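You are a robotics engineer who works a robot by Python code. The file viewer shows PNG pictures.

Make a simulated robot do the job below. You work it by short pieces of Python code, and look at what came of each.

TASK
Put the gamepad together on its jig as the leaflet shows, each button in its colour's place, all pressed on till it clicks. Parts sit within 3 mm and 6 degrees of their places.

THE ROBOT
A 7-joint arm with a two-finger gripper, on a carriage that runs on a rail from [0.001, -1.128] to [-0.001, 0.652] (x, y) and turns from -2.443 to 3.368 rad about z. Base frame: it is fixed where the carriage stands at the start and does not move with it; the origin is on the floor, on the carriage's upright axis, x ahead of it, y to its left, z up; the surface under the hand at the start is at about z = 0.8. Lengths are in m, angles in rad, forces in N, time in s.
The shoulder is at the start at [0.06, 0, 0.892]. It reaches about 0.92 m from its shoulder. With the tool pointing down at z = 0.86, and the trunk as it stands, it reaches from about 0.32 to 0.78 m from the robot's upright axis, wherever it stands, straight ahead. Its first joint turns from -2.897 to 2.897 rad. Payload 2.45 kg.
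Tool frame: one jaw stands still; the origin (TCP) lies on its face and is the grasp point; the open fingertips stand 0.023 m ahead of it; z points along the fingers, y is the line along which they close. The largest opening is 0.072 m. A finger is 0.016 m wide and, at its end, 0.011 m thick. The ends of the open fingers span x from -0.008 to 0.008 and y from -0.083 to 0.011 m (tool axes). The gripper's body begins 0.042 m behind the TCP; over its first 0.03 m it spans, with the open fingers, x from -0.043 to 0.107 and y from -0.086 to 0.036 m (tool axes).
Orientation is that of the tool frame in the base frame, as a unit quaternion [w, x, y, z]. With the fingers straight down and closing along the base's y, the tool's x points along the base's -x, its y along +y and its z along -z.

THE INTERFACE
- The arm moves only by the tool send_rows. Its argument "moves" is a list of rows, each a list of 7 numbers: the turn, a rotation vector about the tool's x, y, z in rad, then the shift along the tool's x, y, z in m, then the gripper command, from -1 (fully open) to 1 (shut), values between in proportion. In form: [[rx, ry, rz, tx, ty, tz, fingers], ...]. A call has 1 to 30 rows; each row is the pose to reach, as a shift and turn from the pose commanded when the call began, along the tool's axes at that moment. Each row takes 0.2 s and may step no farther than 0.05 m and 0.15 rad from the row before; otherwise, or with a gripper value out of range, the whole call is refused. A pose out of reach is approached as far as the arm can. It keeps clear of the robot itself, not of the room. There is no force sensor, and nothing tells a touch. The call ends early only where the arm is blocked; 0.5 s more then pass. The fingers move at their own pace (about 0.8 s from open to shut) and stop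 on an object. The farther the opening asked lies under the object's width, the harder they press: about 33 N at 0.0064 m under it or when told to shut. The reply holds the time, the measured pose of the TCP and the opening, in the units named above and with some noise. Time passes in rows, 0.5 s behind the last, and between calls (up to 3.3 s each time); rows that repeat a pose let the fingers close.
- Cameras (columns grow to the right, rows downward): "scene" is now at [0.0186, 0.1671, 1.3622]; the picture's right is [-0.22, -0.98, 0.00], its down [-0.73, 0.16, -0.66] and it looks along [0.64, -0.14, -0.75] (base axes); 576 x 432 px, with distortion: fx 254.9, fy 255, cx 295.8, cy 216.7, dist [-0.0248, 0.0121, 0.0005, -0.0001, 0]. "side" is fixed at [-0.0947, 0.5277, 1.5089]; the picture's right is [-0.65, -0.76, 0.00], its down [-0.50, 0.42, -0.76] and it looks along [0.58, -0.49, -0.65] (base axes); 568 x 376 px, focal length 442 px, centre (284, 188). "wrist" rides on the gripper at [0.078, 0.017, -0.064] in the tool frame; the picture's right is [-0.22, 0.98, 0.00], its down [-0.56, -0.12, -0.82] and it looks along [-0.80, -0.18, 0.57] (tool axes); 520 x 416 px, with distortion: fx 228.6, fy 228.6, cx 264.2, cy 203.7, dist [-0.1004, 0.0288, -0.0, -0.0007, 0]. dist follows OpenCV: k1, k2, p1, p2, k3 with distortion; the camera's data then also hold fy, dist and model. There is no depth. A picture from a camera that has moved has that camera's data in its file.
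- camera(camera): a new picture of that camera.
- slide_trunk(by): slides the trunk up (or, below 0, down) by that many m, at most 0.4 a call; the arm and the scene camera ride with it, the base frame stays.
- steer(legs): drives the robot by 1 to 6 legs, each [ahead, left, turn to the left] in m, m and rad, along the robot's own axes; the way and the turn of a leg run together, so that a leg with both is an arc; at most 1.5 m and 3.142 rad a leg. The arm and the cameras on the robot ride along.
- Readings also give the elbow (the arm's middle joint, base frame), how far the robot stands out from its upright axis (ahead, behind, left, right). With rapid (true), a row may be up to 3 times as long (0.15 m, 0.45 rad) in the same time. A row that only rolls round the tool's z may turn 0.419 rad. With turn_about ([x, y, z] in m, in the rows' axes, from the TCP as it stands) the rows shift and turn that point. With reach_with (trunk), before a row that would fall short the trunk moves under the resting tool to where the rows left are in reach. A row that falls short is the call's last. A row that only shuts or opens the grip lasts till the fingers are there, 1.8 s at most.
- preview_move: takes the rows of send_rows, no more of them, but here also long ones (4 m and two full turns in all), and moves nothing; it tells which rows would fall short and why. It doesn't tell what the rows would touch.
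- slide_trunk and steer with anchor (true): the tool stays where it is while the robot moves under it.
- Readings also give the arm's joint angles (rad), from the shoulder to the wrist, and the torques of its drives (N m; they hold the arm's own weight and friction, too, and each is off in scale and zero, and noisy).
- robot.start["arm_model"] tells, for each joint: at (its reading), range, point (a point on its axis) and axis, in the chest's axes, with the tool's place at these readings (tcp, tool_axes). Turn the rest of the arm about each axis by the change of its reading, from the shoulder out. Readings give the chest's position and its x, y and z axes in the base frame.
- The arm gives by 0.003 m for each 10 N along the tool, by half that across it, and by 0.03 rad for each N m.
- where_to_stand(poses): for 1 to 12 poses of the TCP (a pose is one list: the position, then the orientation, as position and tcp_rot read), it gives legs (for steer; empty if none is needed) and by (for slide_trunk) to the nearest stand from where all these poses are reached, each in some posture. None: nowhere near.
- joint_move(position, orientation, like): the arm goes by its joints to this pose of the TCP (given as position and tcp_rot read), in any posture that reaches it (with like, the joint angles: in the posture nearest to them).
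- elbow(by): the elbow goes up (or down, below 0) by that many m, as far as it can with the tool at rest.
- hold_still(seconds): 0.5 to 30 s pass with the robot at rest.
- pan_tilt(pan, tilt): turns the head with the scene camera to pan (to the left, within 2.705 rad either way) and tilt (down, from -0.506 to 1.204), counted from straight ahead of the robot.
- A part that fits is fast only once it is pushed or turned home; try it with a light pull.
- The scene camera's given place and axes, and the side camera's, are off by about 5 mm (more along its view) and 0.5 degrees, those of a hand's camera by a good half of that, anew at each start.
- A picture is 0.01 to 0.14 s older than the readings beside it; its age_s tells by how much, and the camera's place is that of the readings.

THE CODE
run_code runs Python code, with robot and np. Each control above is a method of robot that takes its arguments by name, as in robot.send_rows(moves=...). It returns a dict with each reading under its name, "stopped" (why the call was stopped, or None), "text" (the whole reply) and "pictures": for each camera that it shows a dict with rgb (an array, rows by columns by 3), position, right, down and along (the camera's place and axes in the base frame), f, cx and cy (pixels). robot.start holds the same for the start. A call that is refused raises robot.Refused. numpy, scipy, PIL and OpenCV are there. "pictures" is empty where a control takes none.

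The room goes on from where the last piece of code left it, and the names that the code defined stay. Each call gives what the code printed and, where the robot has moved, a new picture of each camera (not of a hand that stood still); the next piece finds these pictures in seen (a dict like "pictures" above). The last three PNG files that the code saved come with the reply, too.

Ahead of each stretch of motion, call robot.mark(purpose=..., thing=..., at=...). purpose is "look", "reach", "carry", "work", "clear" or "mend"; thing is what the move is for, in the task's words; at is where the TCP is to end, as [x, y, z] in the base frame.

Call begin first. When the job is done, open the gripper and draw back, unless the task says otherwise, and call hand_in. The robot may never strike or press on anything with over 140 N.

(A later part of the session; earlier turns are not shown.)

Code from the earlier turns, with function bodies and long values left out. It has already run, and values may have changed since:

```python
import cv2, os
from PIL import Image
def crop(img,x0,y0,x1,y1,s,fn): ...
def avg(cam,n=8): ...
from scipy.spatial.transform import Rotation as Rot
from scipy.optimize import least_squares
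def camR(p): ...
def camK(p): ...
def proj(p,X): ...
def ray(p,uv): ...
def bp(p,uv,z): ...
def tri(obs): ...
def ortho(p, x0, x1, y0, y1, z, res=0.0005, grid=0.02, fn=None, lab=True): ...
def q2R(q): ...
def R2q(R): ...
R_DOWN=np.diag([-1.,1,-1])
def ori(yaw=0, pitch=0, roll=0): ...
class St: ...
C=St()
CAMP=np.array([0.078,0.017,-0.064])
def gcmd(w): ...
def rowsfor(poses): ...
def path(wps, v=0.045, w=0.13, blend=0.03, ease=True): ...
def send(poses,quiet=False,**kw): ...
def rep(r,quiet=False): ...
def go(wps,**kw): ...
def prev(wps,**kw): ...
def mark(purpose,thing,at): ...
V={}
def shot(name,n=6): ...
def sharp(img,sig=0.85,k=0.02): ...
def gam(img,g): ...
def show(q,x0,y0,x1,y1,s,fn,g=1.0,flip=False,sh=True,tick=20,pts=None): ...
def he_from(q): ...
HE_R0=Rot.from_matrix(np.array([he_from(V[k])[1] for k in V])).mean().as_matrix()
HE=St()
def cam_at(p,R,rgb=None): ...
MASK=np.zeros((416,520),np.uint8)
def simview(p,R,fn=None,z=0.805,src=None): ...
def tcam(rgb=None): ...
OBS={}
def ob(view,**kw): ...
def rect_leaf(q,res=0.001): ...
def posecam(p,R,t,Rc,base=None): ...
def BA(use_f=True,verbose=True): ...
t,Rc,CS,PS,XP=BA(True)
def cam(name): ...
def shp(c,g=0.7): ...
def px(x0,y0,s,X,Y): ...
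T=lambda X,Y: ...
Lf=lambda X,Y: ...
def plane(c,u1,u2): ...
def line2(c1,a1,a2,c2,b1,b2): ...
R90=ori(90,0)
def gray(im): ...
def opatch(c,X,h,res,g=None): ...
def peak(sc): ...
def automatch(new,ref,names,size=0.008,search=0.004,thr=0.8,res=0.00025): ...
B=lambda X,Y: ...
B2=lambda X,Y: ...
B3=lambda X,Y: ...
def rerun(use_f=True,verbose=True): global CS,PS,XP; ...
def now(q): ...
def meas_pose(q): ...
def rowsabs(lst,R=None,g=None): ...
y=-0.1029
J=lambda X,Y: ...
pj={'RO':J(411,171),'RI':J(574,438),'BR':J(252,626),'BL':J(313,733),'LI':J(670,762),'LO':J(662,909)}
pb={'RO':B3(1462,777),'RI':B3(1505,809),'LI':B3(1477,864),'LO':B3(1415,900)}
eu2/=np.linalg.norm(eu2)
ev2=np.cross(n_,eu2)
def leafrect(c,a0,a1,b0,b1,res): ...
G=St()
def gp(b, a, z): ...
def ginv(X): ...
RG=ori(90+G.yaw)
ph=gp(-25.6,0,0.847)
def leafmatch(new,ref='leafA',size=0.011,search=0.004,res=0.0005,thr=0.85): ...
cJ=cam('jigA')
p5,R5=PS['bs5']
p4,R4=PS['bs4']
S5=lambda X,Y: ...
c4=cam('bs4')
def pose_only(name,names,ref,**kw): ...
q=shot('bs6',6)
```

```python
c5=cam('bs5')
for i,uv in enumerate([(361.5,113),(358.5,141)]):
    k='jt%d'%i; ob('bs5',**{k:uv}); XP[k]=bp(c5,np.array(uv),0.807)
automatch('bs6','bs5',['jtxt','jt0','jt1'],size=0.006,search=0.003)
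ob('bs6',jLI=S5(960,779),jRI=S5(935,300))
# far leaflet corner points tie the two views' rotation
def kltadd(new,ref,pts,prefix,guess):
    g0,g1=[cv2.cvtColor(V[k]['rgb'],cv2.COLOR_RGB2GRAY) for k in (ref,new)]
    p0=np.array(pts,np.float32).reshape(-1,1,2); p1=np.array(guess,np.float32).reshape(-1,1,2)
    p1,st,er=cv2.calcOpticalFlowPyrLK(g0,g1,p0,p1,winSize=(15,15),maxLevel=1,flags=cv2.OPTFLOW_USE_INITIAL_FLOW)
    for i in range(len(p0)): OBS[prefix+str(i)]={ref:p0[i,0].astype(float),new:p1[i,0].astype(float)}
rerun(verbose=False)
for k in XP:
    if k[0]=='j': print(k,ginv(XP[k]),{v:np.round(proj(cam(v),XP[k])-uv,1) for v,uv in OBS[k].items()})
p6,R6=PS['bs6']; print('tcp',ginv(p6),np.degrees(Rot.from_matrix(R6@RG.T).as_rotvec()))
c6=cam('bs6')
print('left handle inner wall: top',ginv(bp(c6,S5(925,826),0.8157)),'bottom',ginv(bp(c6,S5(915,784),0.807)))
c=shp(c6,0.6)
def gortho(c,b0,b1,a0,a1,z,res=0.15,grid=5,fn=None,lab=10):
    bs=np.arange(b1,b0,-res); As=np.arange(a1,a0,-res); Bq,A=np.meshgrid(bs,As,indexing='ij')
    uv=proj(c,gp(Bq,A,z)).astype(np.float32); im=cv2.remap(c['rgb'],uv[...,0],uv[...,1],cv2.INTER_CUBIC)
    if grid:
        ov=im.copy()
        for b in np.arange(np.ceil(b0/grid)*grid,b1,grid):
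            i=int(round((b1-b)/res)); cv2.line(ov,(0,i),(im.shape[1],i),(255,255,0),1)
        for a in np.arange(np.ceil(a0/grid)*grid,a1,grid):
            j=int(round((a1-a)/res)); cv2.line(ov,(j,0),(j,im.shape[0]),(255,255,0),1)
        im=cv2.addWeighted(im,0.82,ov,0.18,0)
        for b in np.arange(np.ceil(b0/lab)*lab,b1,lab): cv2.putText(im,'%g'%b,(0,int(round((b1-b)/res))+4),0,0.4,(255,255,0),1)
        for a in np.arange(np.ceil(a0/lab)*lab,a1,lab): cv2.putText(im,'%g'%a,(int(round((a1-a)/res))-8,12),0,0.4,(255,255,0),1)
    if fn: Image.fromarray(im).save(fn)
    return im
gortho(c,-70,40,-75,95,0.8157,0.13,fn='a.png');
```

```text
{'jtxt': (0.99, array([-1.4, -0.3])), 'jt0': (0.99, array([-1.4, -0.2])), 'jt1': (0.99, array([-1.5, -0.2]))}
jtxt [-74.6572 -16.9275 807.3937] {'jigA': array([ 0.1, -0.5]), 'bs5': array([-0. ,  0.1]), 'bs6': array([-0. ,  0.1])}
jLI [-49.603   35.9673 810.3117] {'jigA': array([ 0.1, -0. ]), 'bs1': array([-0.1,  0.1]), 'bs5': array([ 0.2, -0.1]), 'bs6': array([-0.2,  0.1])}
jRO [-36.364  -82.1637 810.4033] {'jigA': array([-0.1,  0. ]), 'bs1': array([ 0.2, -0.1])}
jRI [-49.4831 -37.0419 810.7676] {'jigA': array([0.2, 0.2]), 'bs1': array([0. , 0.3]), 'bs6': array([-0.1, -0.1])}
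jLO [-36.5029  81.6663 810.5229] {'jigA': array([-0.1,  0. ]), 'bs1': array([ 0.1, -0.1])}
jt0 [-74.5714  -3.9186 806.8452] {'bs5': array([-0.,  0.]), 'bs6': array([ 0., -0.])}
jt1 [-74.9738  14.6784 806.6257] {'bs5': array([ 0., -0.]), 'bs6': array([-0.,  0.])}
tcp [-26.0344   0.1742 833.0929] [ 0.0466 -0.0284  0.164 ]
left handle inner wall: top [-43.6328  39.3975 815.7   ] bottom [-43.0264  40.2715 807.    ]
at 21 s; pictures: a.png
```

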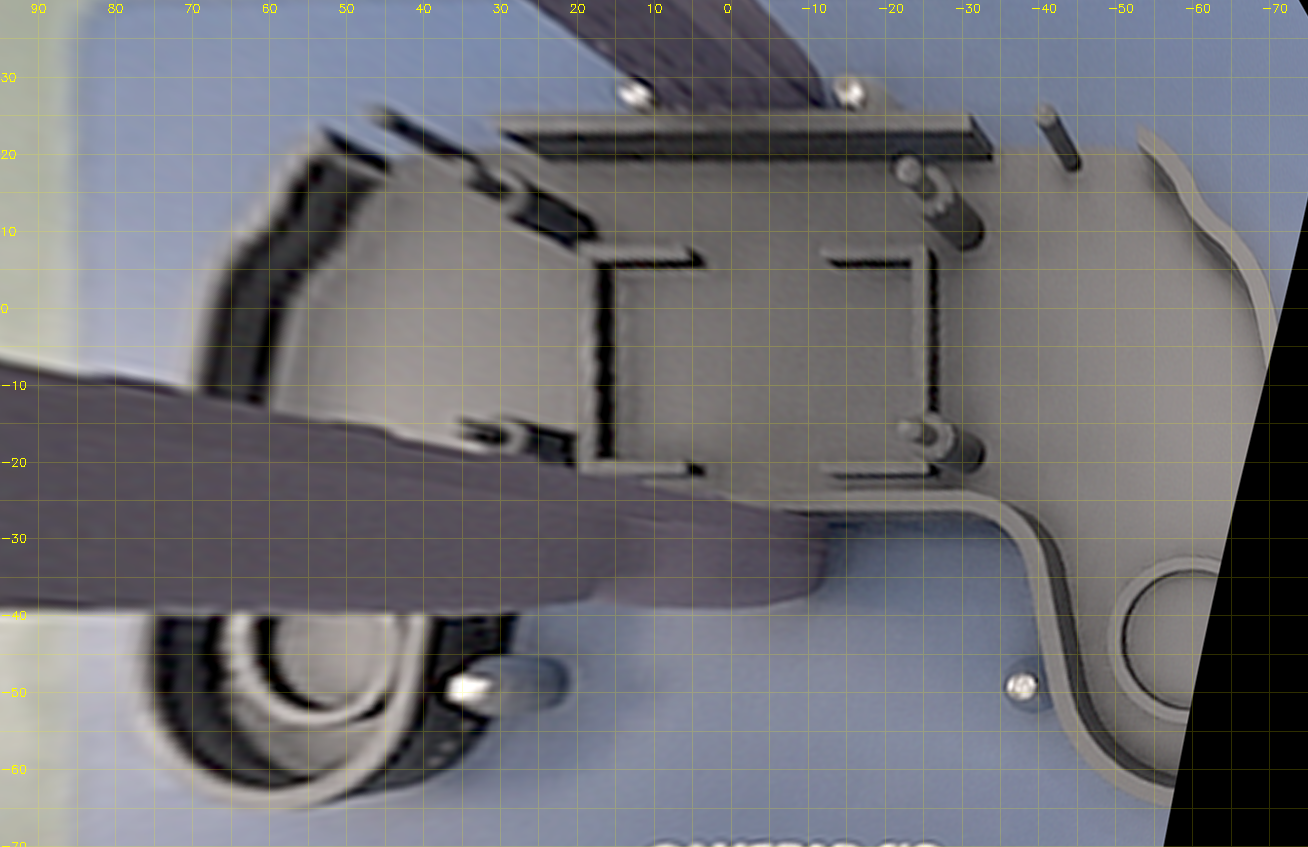

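```python
send(rowsabs([gp(-25.6,-0.2,z) for z in (0.833,0.8362)]))
q=shot('bs7',6); now(q)
automatch('bs7','bs6',['jtxt','jt0','jt1'],size=0.006,search=0.003)
def flow(a,b,pts,win=21):
    g0,g1=[cv2.cvtColor(V[k]['rgb'],cv2.COLOR_RGB2GRAY) for k in (a,b)]
    g1=np.clip(g1*(g0.mean()/g1.mean()),0,255).astype(np.uint8)
    p0=np.array(pts,np.float32).reshape(-1,1,2); p1,st,er=cv2.calcOpticalFlowPyrLK(g0,g1,p0,None,winSize=(win,win),maxLevel=2)
    return np.round((p1-p0)[:,0],2)
print('text, pin, leaflet, post',flow('bs6','bs7',[(372,115),(314,79),(40,262),(233,122)]))
```

```text
t 22.0 cmd [0.4395 0.3089 0.8362] dp mm [-0.1  0.2  0.3] dr mrad [1.2 1.6 3.4] w 0.0510 q [-0.26  0.59  0.59  1.85 -0.69  0.97 -1.03] tau [1.3, -17.17, 2.84, -7.7, -0.18, -0.42, 0.02] chest z 0.891
picture reading dp [-0.4  0.2 -2.2] dr [1.5 2.8 3.4]
{'jtxt': (0.99, array([0.2, 0.2])), 'jt0': (0.99, array([0.2, 0.3])), 'jt1': (0.99, array([0.2, 0.2]))}
text, pin, leaflet, post [[-1.72 -2.41]
 [-0.79 -1.63]
 [ 2.28 -2.7 ]
 [-0.04  0.08]]
at 22 s; pictures: scene, wrist, side
```

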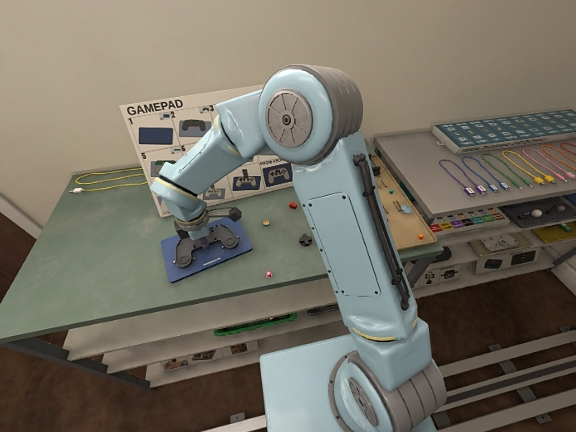

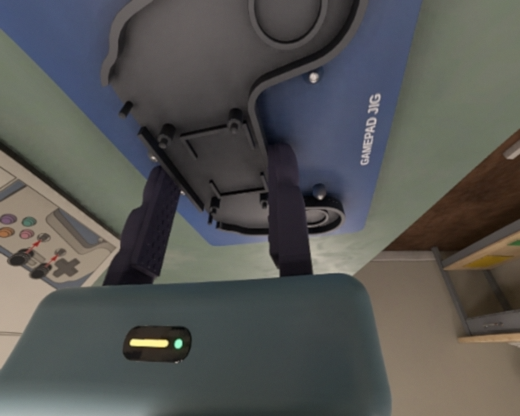

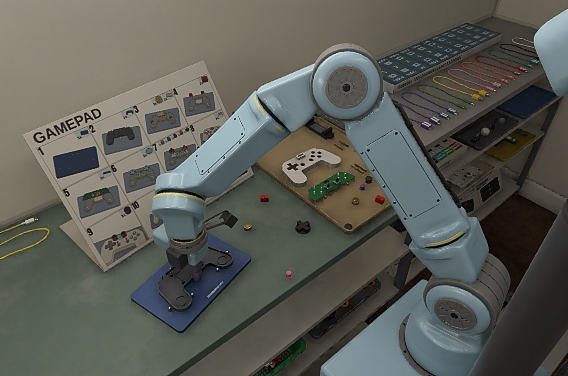

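```python
mark('work','bottom shell',gp(-25.6,-0.2,0.833))
send(rowsabs([gp(-25.6,-0.2,z) for z in (0.831,0.826,0.8225)]))
mark('clear','bottom shell',gp(-27,-25,0.885))
g1=gcmd(0.057)
ps=rowsabs([gp(-25.6,-0.2,0.828),gp(-25.6,-0.2,0.8328),[*gp(-25.6,-0.2,0.8328),g1],[*gp(-27,-0.2,0.836),g1],[*gp(-27.5,-0.2,0.85),g1],[*gp(-30,-8,0.868),g1],[*gp(-36,-25,0.878),g1]])
send(ps)
q=shot('bs8',8); now(q)
show(q,100,0,400,240,4,'a.png',0.6)
```

```text
t 23.0 cmd [0.4395 0.3089 0.8225] dp mm [-0.7 -0.2 10.3] dr mrad [  7.5 -13.3   0.6] w 0.0510 q [-0.27  0.6   0.58  1.86 -0.7   0.94 -1.01] tau [-0.32, -6.61, -0.41, -2.13, -0.06, -0.39, -0.13] chest z 0.8916
t 25.1 cmd [0.436  0.2823 0.878 ] dp mm [-1.1 -0.6  0.5] dr mrad [-2.4 -3.2  1.8] w 0.0569 q [-0.18  0.49  0.62  1.88 -0.64  1.04 -1.13] tau [0.19, -14.24, 1.94, -7.1, -0.15, -0.04, -0.09] chest z 0.8916
picture reading dp [-2.9  0.3 -1.6] dr [-0.5 -2.5  1.1]
at 25 s; pictures: scene, wrist, side, a.png
```

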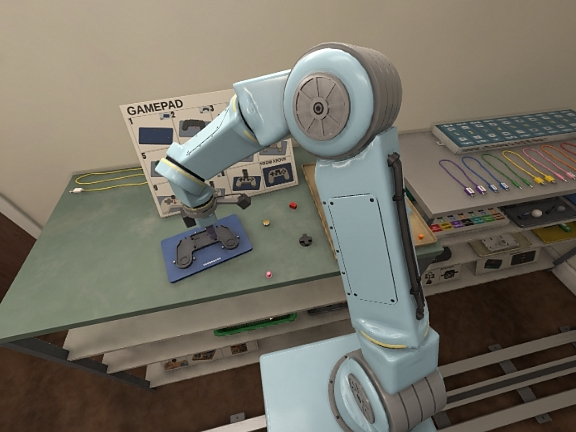

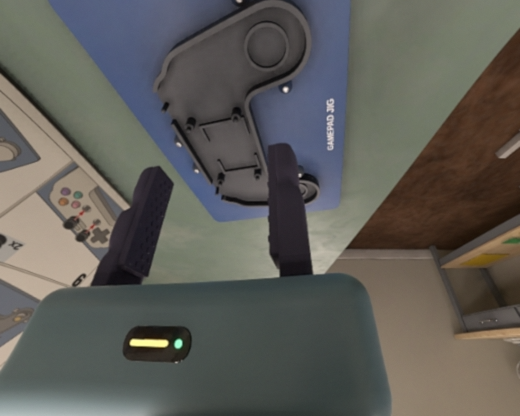

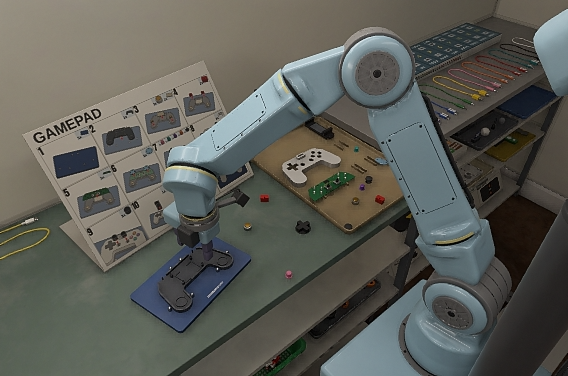

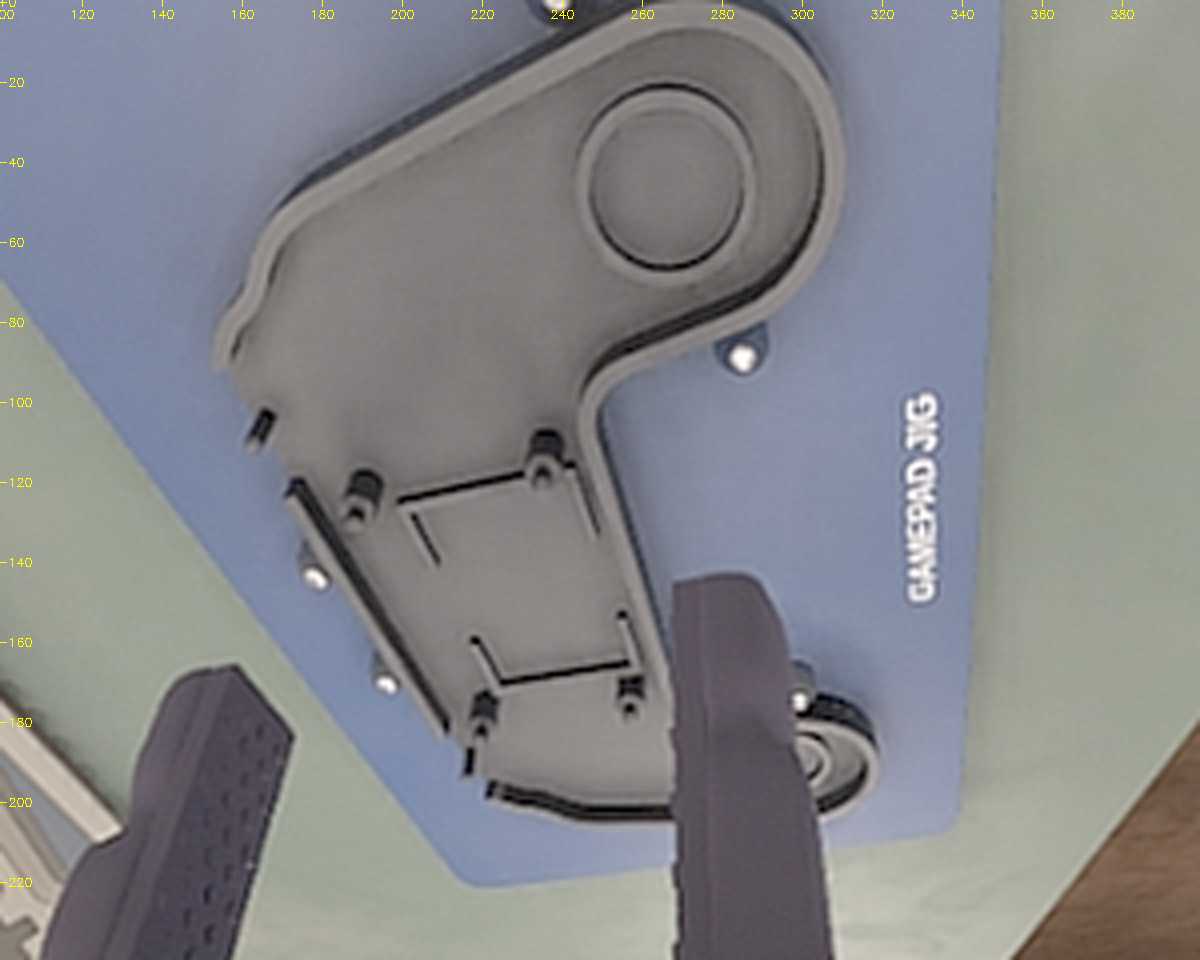

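```python
hs=[he_from(V[k]) for k in V if k not in('scene','side')]
print(np.mean([h[0] for h in hs],0),np.std([h[0] for h in hs],0),Rot.from_matrix(Rot.from_matrix(np.array([h[1] for h in hs])).mean().as_matrix()@HE_R0.T).as_rotvec())
HE_t0=np.clip(np.mean([h[0] for h in hs],0),CAMP-0.0005,CAMP+0.0005); HE_R0=Rot.from_matrix(np.array([h[1] for h in hs])).mean().as_matrix()
automatch('bs8','bs6',['jtxt','jt0','jt1'],size=0.006,search=0.003)
S8=lambda X,Y:px(100,0,4,X,Y)
ob('bs8',jRI=S8(741,347))
ob('bs6',s_tpinR=S5(170,461),s_tpinL=S5(519,897),s_postRR=S5(329,581),s_postRL=S5(533,857),s_postFR=S5(615,521),s_wallR=S5(233,541),s_wallL=S5(485,851),s_pockRR=S5(400,552),s_pockRL=S5(562,790))
ob('bs8',s_tpinR=S8(254,446),s_tpinL=S8(467,778),s_postRR=S8(353,523),s_postRL=S8(480,736),s_postFR=S8(541,481),s_wallR=S8(285,496),s_wallL=S8(443,740),s_pockRR=S8(398,510),s_pockRL=S8(500,692))
rerun(verbose=False)
for k in XP:
    if k[:2]=='s_' or k[0]=='j': print(k,np.round(ginv(XP[k]),1),{v:np.round(proj(cam(v),XP[k])-uv,1).tolist() for v,uv in OBS[k].items() if v=='bs8'})
print(HE.t, ginv(PS['bs8'][0]))
ims=[gortho(shp(cam(k),0.6),-68,-25,a0,a0+45,0.812,0.1,grid=2.5,lab=5) for k,a0 in [('bs8',-82),('bs6',-82),('bs6',37)]]
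Image.fromarray(np.hstack(ims)).save('a.png')
a=show(V['bs1'],408,255,435,280,16,None,0.8,tick=5); b=show(V['trayA'],395,280,422,305,16,None,0.8,tick=5); c=show(V['bs4'],410,265,437,290,16,None,0.8,tick=5)
Image.fromarray(np.hstack([a,b,c])).save('b.png')
```

```text
[ 0.0785  0.0179 -0.0644] [0.0007 0.001  0.0009] [ 0.0004 -0.0011 -0.0017]
{'jtxt': (0.97, array([0.3, 0.5])), 'jt0': (0.97, array([0.5, 0.6])), 'jt1': (0.97, array([0.5, 0.5]))}
jtxt [-74.4 -17.  807.8] {'bs8': [-0.1, -0.1]}
jLI [-49.3  35.8 810.8] {}
jRO [-36.1 -82.2 810.9] {}
jRI [-49.2 -37.2 811.3] {'bs8': [0.1, -0.5]}
jLO [-36.2  81.5 811. ] {}
jt0 [-74.   -4.5 807.9] {'bs8': [0.0, -0.1]}
jt1 [-74.6  14.3 807.3] {'bs8': [-0.0, 0.1]}
s_tpinR [ 22.6 -42.6 819.2] {'bs8': [-0.0, -0.0]}
s_tpinL [ 20.2  35.9 822.6] {'bs8': [-0.1, -0.0]}
s_postRR [ 11.7 -29.6 824.7] {'bs8': [0.2, 0.3]}
s_postRL [  9.9  18.6 827.2] {'bs8': [-0.1, -0.0]}
s_postFR [-21.5 -37.1 835.3] {'bs8': [0.0, 0.0]}
s_wallR [ 24.  -32.  817.5] {'bs8': [0.1, 0.8]}
s_wallL [ 21.8  26.  820. ] {'bs8': [-0.1, -0.0]}
s_pockRR [  7.6 -25.9 817.3] {'bs8': [-0.2, -0.3]}
s_pockRL [  7.7  20.1 815.1] {'bs8': [0.0, 0.0]}
[ 0.0781  0.0148 -0.0604] [-37.1495 -25.0365 877.7385]
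at 25 s; pictures: a.png, b.png
```

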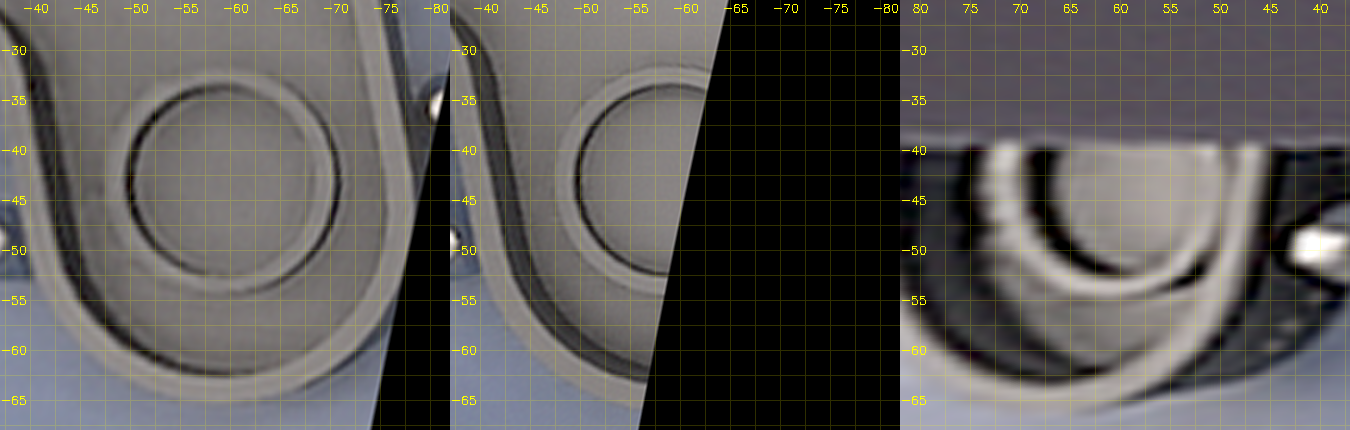

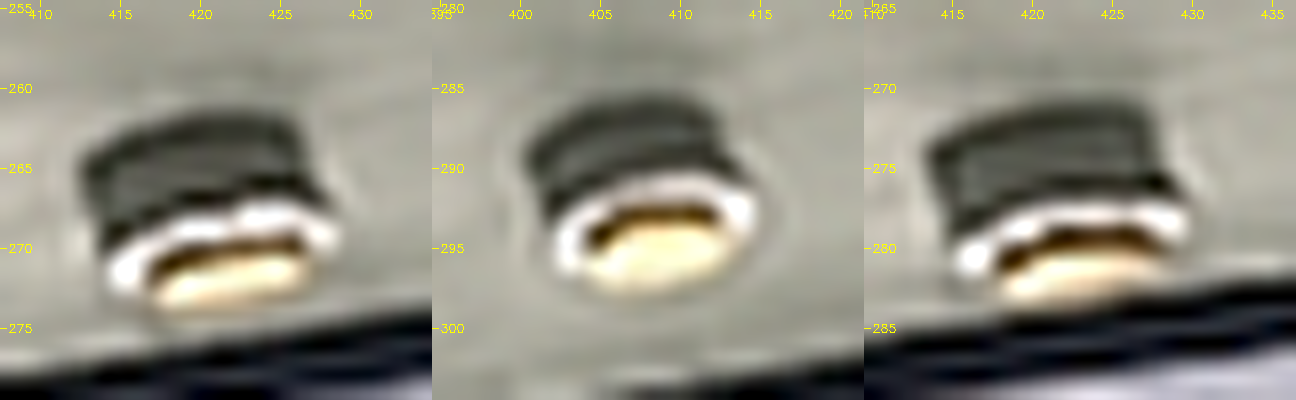

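```python
for k in [k for k in OBS if k[:2]=='s_']: OBS.pop(k); XP.pop(k)
rerun(verbose=False)
def grasp_tcp(c,R,halfw,ztip):
    # TCP so that the fixed jaw's face stands halfw from the point c, fingertips at height ztip
    p=np.array([c[0],c[1],ztip])+R@np.array([0,halfw,-0.023]); return p
mA=XP['motA']; print(mA)
p=grasp_tcp(mA,RG,0.0125,0.818)
mark('reach','motor',grasp_tcp(mA,RG,0.0105,0.805))
go([(p+[-0.005,0.02,0.03],RG,gcmd(0.026)),(p,RG,None)])
q=shot('mA1',8); now(q)
show(q,190,70,330,210,8,'a.png',0.8,tick=10)
```

```text
[0.4898 0.147  0.8105]
t 26.4 cmd [0.4777 0.1437 0.841 ] dp mm [-0.1 -0.  -0.6] dr mrad [ 3.2 -2.4 -1. ] w 0.0256 q [ 0.11  0.49  0.58  2.01 -0.61  0.87 -1.37] tau [0.09, -14.44, 2.09, -6.72, -0.05, -0.05, 0.02] chest z 0.8916
picture reading dp [0.2 1.1 0. ] dr [ 1.  -0.7  2.9]
at 26 s; pictures: scene, wrist, side, a.png
```

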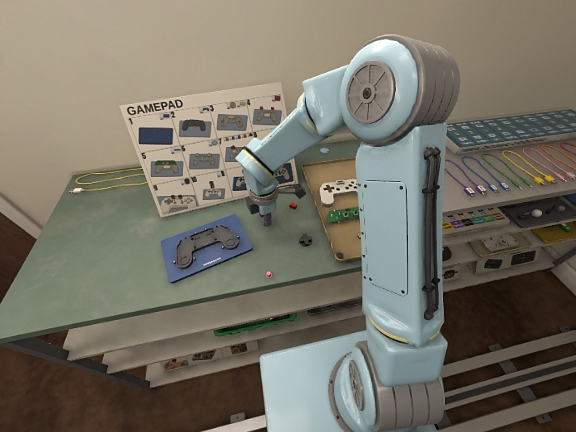

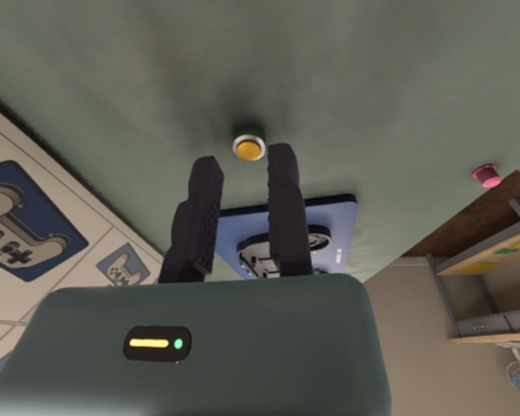

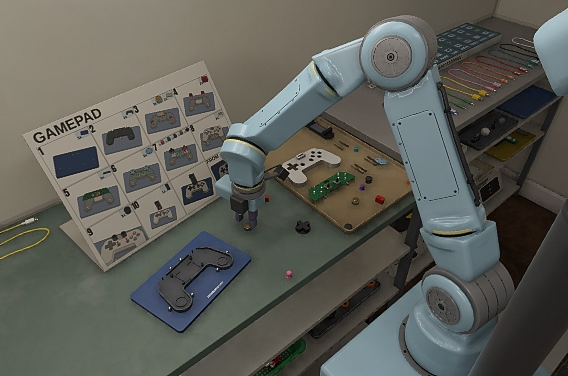

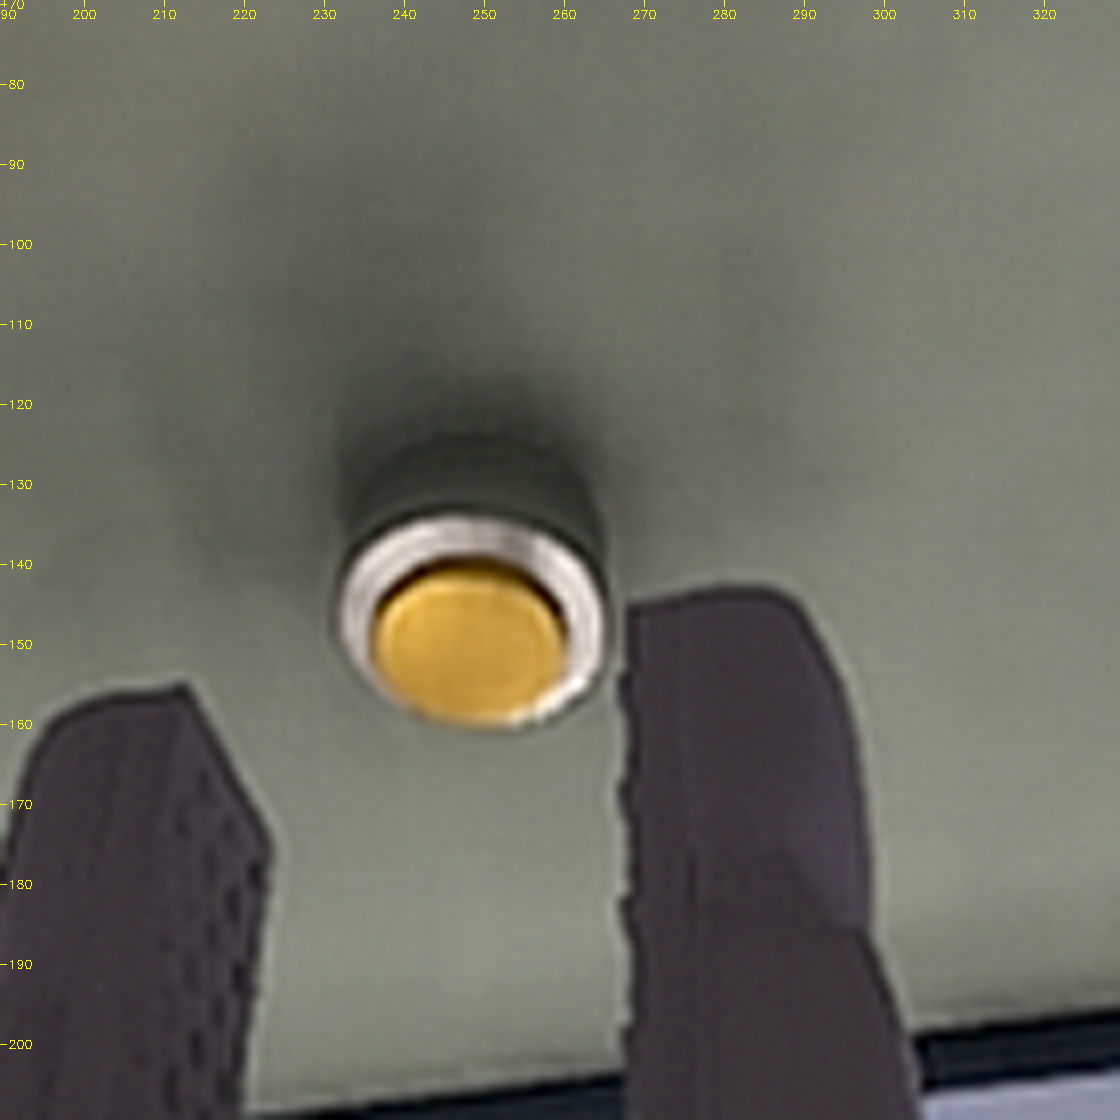

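```python
from scipy.ndimage import map_coordinates, gaussian_filter
from scipy.optimize import minimize
def gmask(w,grow=2):
    m=np.zeros((416,520),np.uint8)
    cv2.fillPoly(m,[np.array([(267,145),(290,142),(297,160),(300,187),(313,275),(278,280),(268,250)])],1)
    cv2.fillPoly(m,[np.array([(0,370),(45,293),(350,272),(368,295),(393,416),(0,416)])],1)
    tc=tcam(); P_=np.array([[x,y,z] for x in(-0.008,0.008) for y,z in((-w,0.023),(-w-0.011,0.023),(-w,-0.04),(-w-0.017,-0.04),(-w-0.014,-0.002))])
    cv2.fillConvexPoly(m,cv2.convexHull(np.round(proj(tc,P_)).astype(np.int32)),1)
    return cv2.dilate(m,np.ones((2*grow+1,2*grow+1),np.uint8))>0 if grow else m>0
def circ(c,r,a0=0,a1=360,n=None,e1=(1,0,0),e2=(0,1,0)):
    n=n or max(8,int(abs(a1-a0)/7)); a=np.radians(np.linspace(a0,a1,n))
    return np.asarray(c,float)+r*(np.cos(a)[:,None]*np.array(e1)+np.sin(a)[:,None]*np.array(e2))
def seg(A,Bp,n=20): return np.linspace(np.asarray(A,float),np.asarray(Bp,float),n)
def prep(c,g=0.6):
    f=255*(c['rgb'].astype(np.float32)/255)**g; return f
def efit(model,x0,views,sig=None,rng=(3.0,2.0,1.2),verbose=True,g=0.6,minq=3.0):
    # model(x,view index)->list of curves (N,3); views: list of (camera,mask). edge search along normals, robust least squares
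    x0=np.array(x0,float); x=x0.copy(); sig=np.full(len(x),50.) if sig is None else np.array(sig,float)
    F=[prep(c,g) for c,m in views]
    for rg in list(rng)+[rng[-1]]:
        data=[]
        for vi,(c,m) in enumerate(views):
            cur=model(x,vi); uv=[proj(c,C_) for C_ in cur]; tg=np.vstack([np.gradient(u,axis=0) for u in uv]); uv=np.vstack(uv)
            tg/=np.linalg.norm(tg,axis=1,keepdims=True)+1e-9; nm=np.c_[-tg[:,1],tg[:,0]]
            s=np.arange(-rg-0.5,rg+0.51,0.25); Pp=uv[:,None]+s[None,:,None]*nm[:,None]
            pr=np.mean([np.stack([map_coordinates(F[vi][...,k],[Pp[...,1]+o*tg[:,1:2],Pp[...,0]+o*tg[:,0:1]],order=3,mode='nearest',prefilter=False) for k in range(3)],-1) for o in(-0.7,0,0.7)],0)
            gr=np.linalg.norm(pr[:,4:]-pr[:,:-4],axis=-1); ss=s[2:-2]
            j=(gr*np.exp(-0.5*(ss/(rg*1.2))**2)).argmax(1); i=np.arange(len(j))
            for _ in range(6):
                j=np.where((j<len(ss)-1)&(gr[i,np.minimum(j+1,len(ss)-1)]>gr[i,j]),j+1,np.where((j>0)&(gr[i,np.maximum(j-1,0)]>gr[i,j]),j-1,j))
            ok=(j>0)&(j<len(ss)-1); jj=np.clip(j,1,len(ss)-2)
            d=ss[jj]+0.25*0.5*(gr[i,jj-1]-gr[i,jj+1])/(gr[i,jj-1]-2*gr[i,jj]+gr[i,jj+1]-1e-9)
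            H,W=F[vi].shape[:2]; ok&=(uv[:,0]>2)&(uv[:,1]>2)&(uv[:,0]<W-3)&(uv[:,1]<H-3)&(gr[i,jj]>minq)
            if m is not None: ok&=~m[np.clip(uv[:,1].round().astype(int),0,H-1),np.clip(uv[:,0].round().astype(int),0,W-1)]
            data.append((ok,(uv+d[:,None]*nm)[ok],nm[ok],np.minimum(gr[i,jj][ok]/15,1)**0.5))
        def f(x):
            r=[(x-x0)/sig]
            for vi,(c,m) in enumerate(views):
                ok,e,nm,w=data[vi]; uv=proj(c,np.vstack(model(x,vi)))[ok]; rr=((uv-e)*nm).sum(1)/0.3; r.append(w*rr/(1+rr*rr/2)**0.35*0.5)
            return np.concatenate(r)
        s_=least_squares(f,x,x_scale=1.0,diff_step=None); x=s_.x
    if verbose:
        rr=np.concatenate([((proj(c,np.vstack(model(x,vi)))[data[vi][0]]-data[vi][1])*data[vi][2]).sum(1) for vi,(c,m) in enumerate(views)])
        print('fit',np.round(x,2),'+-',np.round(np.sqrt(np.diag(np.linalg.pinv(s_.jac.T@s_.jac))),2),'n',len(rr),'med %.2f'%np.median(np.abs(rr)))
    return x
def overlay(c,curves,fn=None,s=8,g=0.7,pad=10,box=None,every=2):
    uv=np.vstack([proj(c,C_)[::every] for C_ in curves]); H,W=c['rgb'].shape[:2]
    if box is None:
        x0,y0=np.maximum(uv.min(0)-pad,0).astype(int); x1,y1=np.minimum(uv.max(0)+pad,[W,H]).astype(int)
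    else: x0,y0,x1,y1=box
    return show(c,x0,y0,x1,y1,s,fn,g,pts=uv,tick=10)
def hcat(ims,fn='a.png'):
    H=max(i.shape[0] for i in ims); Image.fromarray(np.hstack([np.pad(i,((0,H-i.shape[0]),(0,4),(0,0))) for i in ims])).save(fn)
def vw(name): return (cam(name),gmask(V[name]['w']))
def az(c,X): d=c['position']-X; return np.degrees(np.arctan2(d[1],d[0]))
cm=cam('mA1'); cs_=cam('start')
def motor_m(x,vi):
    c=np.array([x[0],x[1],x[2]])*1e-3; a=az([cm,cs_][vi],c)
    return [circ(c,x[3]*1e-3),circ(c-[0,0,x[5]*1e-3],x[4]*1e-3,a-110,a+110)]+([circ(c-[0,0,x[5]*1e-3],x[3]*1e-3,a-40,a+40)] if vi==0 else [])
X0=bp(cm,np.array([248,150.5]),0.8105); print(X0)
xm=efit(motor_m,[*(X0*1e3),6.2,9,2],[vw('mA1'),vw('start')])
c=xm[:3]*1e-3; a=az(cm,c)
print('bottom edge',[(z,np.round(proj(cm,circ([c[0],c[1],z],xm[4]*1e-3,a,a,2))[0],1)) for z in (0.798,0.799,0.800,0.801)])
hcat([overlay(cm,motor_m(xm,0),s=12,pad=16,g=0.5),overlay(cs_,motor_m(xm,1),s=20,pad=8)])
```

```text
[0.4886 0.1468 0.8105]
fit [488.4  146.87 810.79   6.21   8.93   2.39] +- [0.09 0.33 0.38 0.07 0.12 0.19] n 150 med 0.27
bottom edge [(0.798, array([250.2, 121.8])), (0.799, array([250.1, 122.9])), (0.8, array([250.1, 124.1])), (0.801, array([250. , 125.3]))]
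at 26 s; pictures: a.png
```

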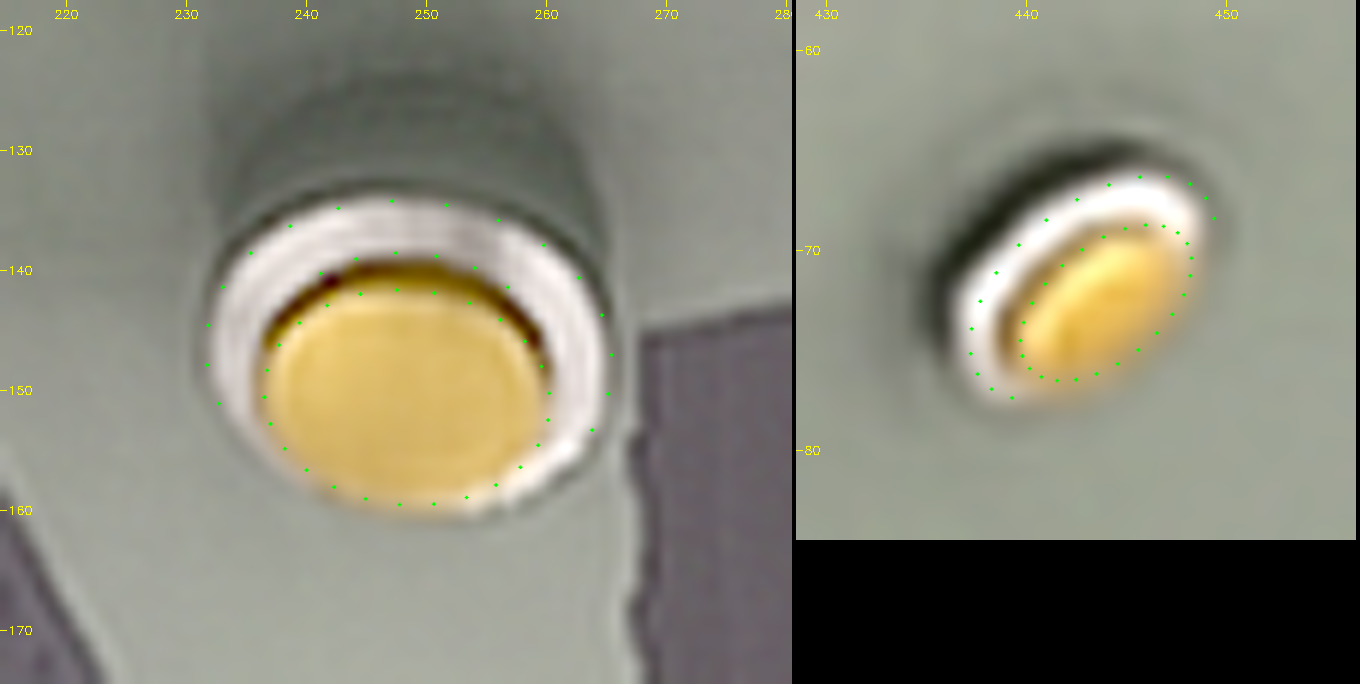

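```python
def est(name): return PS[name] if name in PS else meas_pose(V[name])
def corr(name,k=0.7): return k*(V[name]['cp']-est(name)[0])
ob('mA1',motA=proj(cm,xm[:3]*1e-3))
rerun(verbose=False); cm=cam('mA1'); cs_=cam('start')
xm=efit(motor_m,xm,[vw('mA1'),vw('start')]); print(corr('mA1')*1e3)
p=grasp_tcp(xm[:2]*1e-3,RG,0.0100,(xm[2]-xm[5])*1e-3-0.0028)+corr('mA1')
send(rowsabs([p+[0,0,0.005],p,[*p,1.0]]))
q=shot('mA2',8); now(q)
def inhand_cam(name): 
    c=tcam(V[name]['rgb']); return (c,gmask(V[name]['w'],1))
# a frame tied to the tool with z up: X=-tool x, Y=tool y, Z=-tool z (mm), origin at the TCP
def hcam(name): return cam_at(np.zeros(3),R_DOWN,V[name]['rgb'])
def hv(name): return (hcam(name),gmask(V[name]['w'],1))
cm=hcam('mA2')
xh=efit(motor_m,[0,-9,-17.8,6.2,8.95,2.39],[hv('mA2')],sig=[3,0.3,3,0.05,0.05,0.1])
overlay(cm,motor_m(xh,0),'a.png',s=12,pad=22,g=0.5);
```

```text
fit [488.93 147.88 809.72   6.31   9.07   2.4 ] +- [0.09 0.34 0.39 0.07 0.12 0.19] n 143 med 0.26
[-0.382  -0.2727  0.042 ]
t 27.9 cmd [0.4789 0.145  0.8276] dp mm [ 0.6  0.  -1.5] dr mrad [ 1.6 -1.2 -1. ] w 0.0165 q [ 0.1   0.51  0.56  2.02 -0.63  0.83 -1.34] tau [0.75, -14.41, 2.24, -6.48, -0.03, -0.09, -0.08] chest z 0.8916
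picture reading dp [-0.6  0.9 -0.9] dr [ 0.  -1.1  2.2]
fit [ -1.09  -8.74 -16.1    6.21   8.97   2.4 ] +- [0.65 0.2  0.69 0.04 0.05 0.09] n 62 med 0.20
at 28 s; pictures: scene, wrist, side, a.png
```

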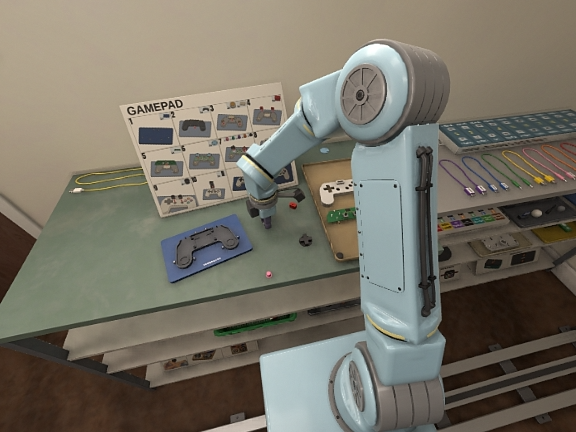

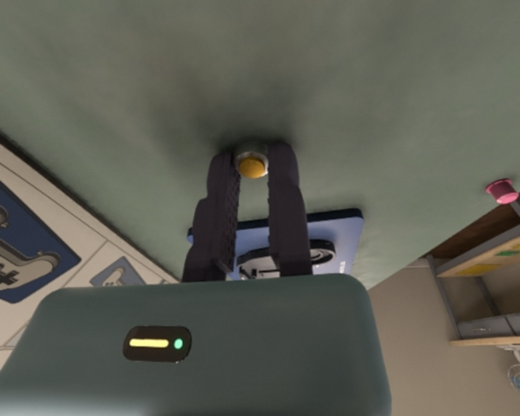

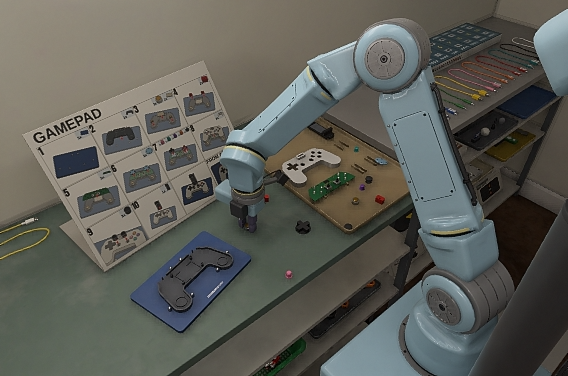

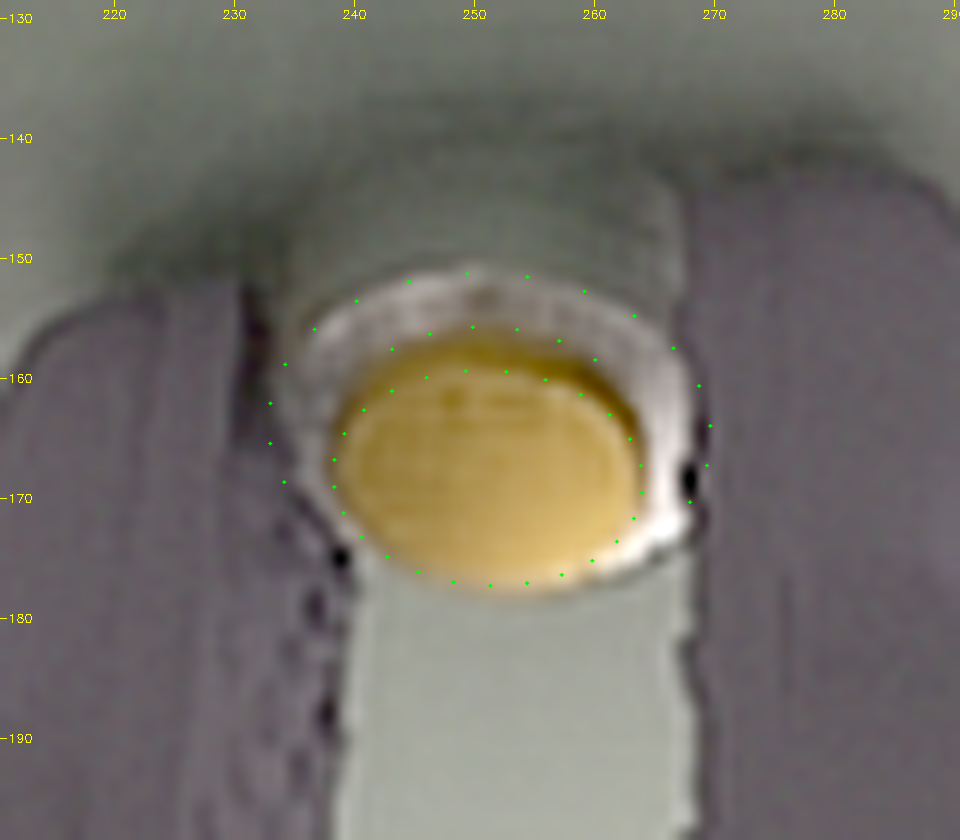

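```python
mark('mend','motor',C.p+[0,0,0.002])
p=C.p.copy(); g1=gcmd(0.0215); e=RG@np.array([0,0.0007,0]); dx=RG@np.array([0.0006,0,0])
send(rowsabs([[*p,g1],[*(p+e+dx+[0,0,0.0022]),g1],[*(p+e+dx+[0,0,0.0022]),g1],[*(p+dx+[0,0,0.0022]),1.0]]))
q=shot('mA3',8); now(q)
cm=hcam('mA3')
xh=efit(motor_m,[0,-8.5,-18,6.2,8.95,2.39],[hv('mA3')],sig=[3,0.3,3,0.05,0.05,0.1])
overlay(cm,motor_m(xh,0),'a.png',s=8,pad=22,g=0.5);
print(flow('mA2','mA3',[(500,190),(360,213),(40,260)]))
```

```text
t 29.6 cmd [0.4791 0.1444 0.8298] dp mm [0.  1.1 0.2] dr mrad [ 1.6 -1.2 -1. ] w 0.0165 q [ 0.1   0.51  0.56  2.02 -0.62  0.84 -1.34] tau [0.77, -14.41, 2.19, -6.23, -0.06, -0.1, -0.08] chest z 0.8916
picture reading dp [ 0.1  1.3 -0.5] dr [-0.1 -1.7  3.6]
fit [ -1.66  -8.26 -17.81   6.21   8.96   2.4 ] +- [0.63 0.2  0.69 0.04 0.05 0.09] n 61 med 0.23
[[-1.72 -2.54]
 [-0.51 -2.51]
 [ 1.88 -3.11]]
at 30 s; pictures: scene, wrist, side, a.png
```

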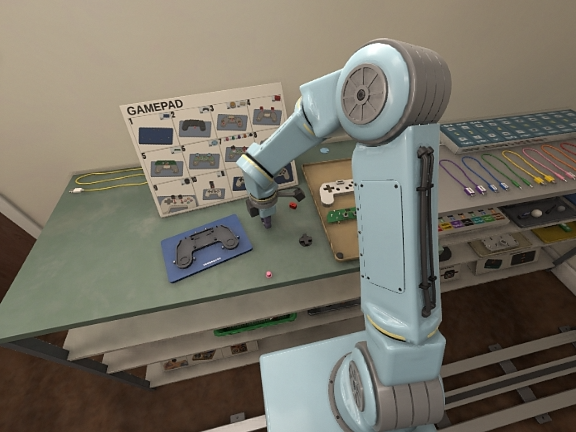

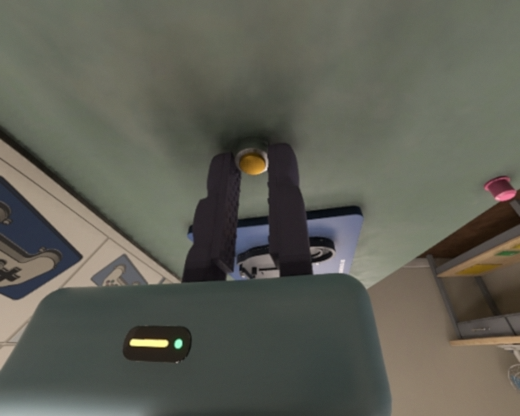

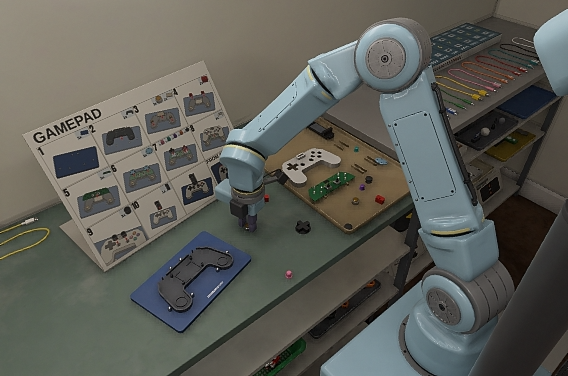

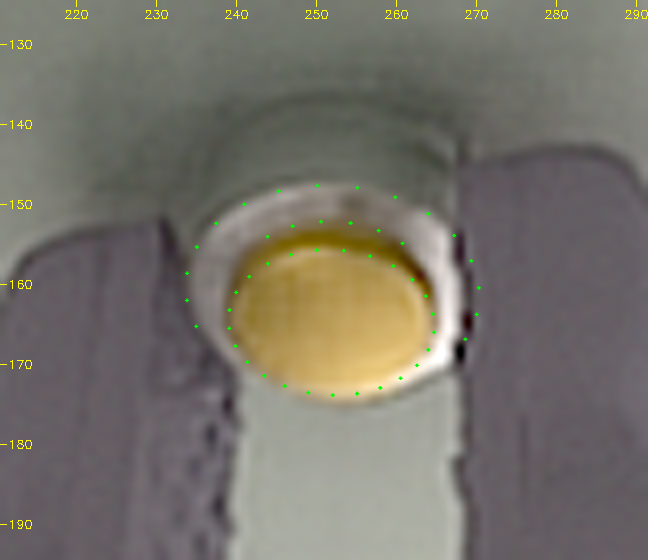

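```python
def tcp_for(target,R,h):
    # h: the held point in the hand frame (X,Y,Z mm; X=-tool x, Z=-tool z)
    return np.asarray(target)-R@np.array([-h[0],h[1],-h[2]])*1e-3
hm=np.array([-0.85,-8.45,-29.6])
ph=tcp_for(gp(-43,-59.4,0.8185),RG,hm)
mark('carry','motor',tcp_for(gp(-43,-59.4,0.810),RG,hm))
go([(C.p+[0,0,0.028],None,None),(ph+[0,0,0.012],None,None),(ph,None,None)],v=0.035,blend=0.02)
q=shot('mA4',8); now(q)
automatch('mA4','bs8',['jtxt','jt0','jt1'],size=0.006,search=0.003)
show(q,190,90,330,210,8,'a.png',0.6,tick=10)
```

```text
t 31.2 cmd [0.43   0.2458 0.8481] dp mm [-1.4  2.5 -0.1] dr mrad [ 1.6 -1.2 -1. ] w 0.0165 q [-0.13  0.48  0.6   2.   -0.62  0.9  -1.12] tau [1.13, -14.23, 1.95, -6.52, -0.02, -0.17, -0.03] chest z 0.8916
picture reading dp [-3.3  1.8 -0.2] dr [ 0.7 -1.4  1.8]
{'jtxt': (0.97, array([-1.1,  0.1])), 'jt0': (0.97, array([-1.2,  0.1])), 'jt1': (0.98, array([-1. ,  0.1]))}
at 31 s; pictures: scene, wrist, side, a.png
```

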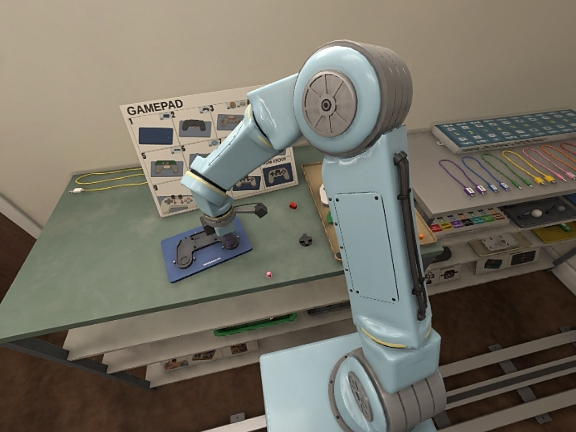

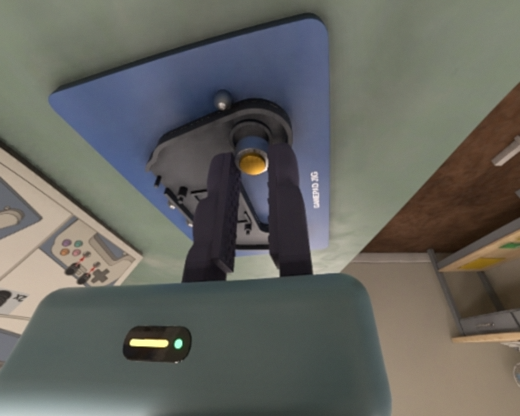

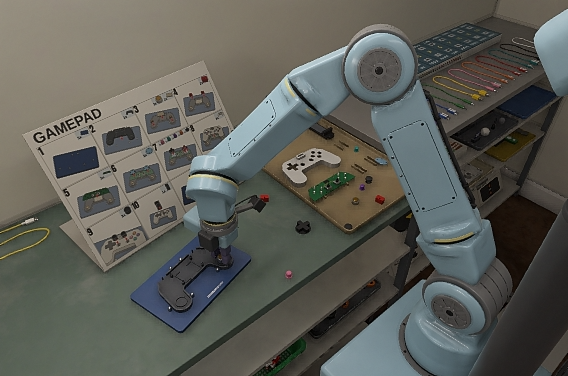

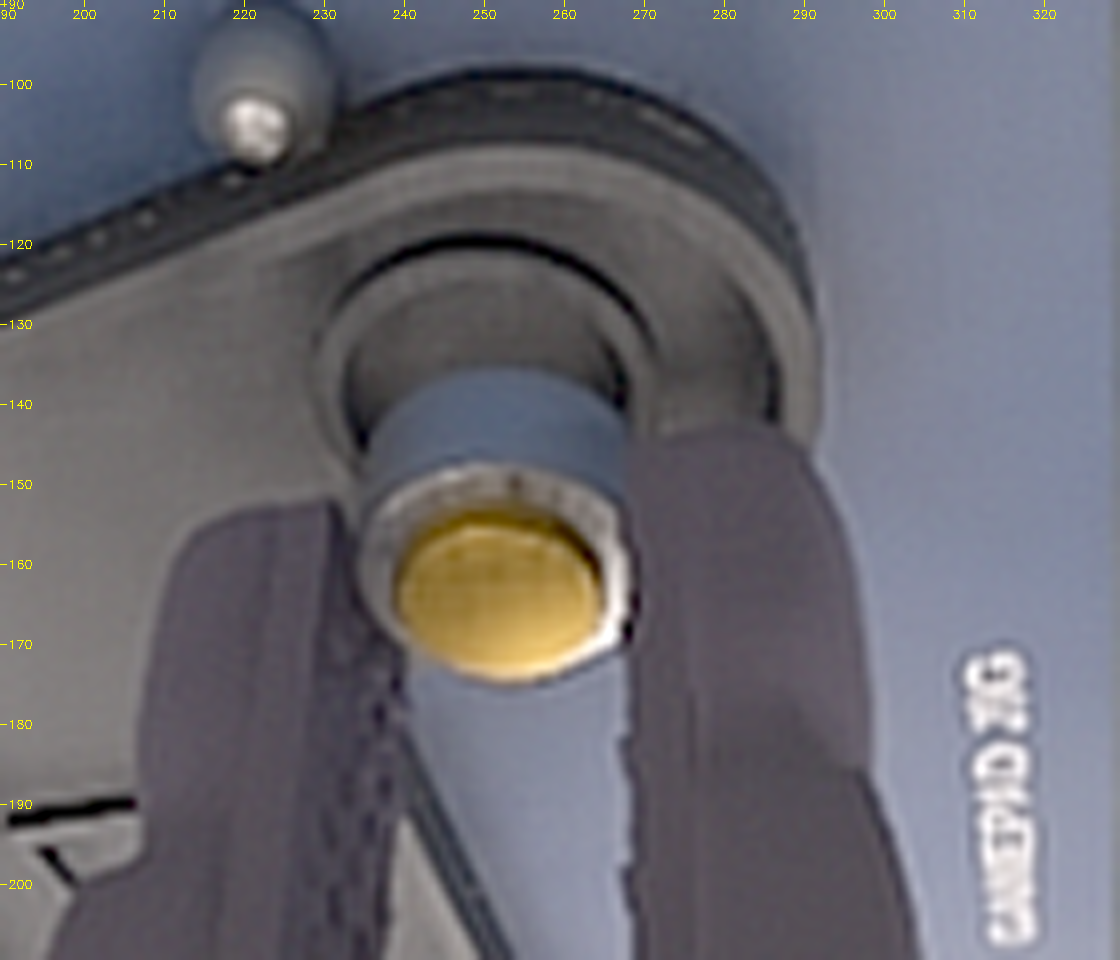

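```python
rerun(verbose=False)
def shiftc(curves,p,d):
    dR=Rot.from_rotvec(np.array(d[3:6])*1e-3).as_matrix(); return [p+(C_-p-np.array(d[:3])*1e-3)@dR for C_ in curves]
def gseg(b0,a0,b1,a1,z,n=25): return gp(np.linspace(b0,b1,n),np.linspace(a0,a1,n),z*1e-3)
def jig_curves(j):
    b0,b1,a0,a1,z=j[:5]; m=8
    return [gseg(b0,a0+m,b0,a1-m,z,45),gseg(b1,a0+m,b1,a1-m,z,45),gseg(b0+m,a0,b1-m,a0,z,30),gseg(b0+m,a1,b1-m,a1,z,30)]
for k,uvs in [('mA4',[(51,98),(326,19),(329,247)]),('jigA',[(66,41),(189,245)]),('bs8',[(217,222),(340,208)])]:
    print(k,np.round(ginv(bp(cam(k),np.array(uvs,float),0.8075)),1))
j0=[-84,49,-107,107,807.5]
hcat([overlay(cam(k),jig_curves(j0),s=2,box=(30,0,440,270),every=1) for k in ['mA4','jigA']])
```

```text
mA4 [[  45.4 -103.6  807.5]
 [ -84.3 -104.2  807.5]
 [ -86.5  101.6  807.5]]
jigA [[  46.9 -103.2  807.5]
 [  49.8  103.4  807.5]]
bs8 [[ 48.7 103.  807.5]
 [-86.6 103.9 807.5]]
at 31 s; pictures: a.png
```

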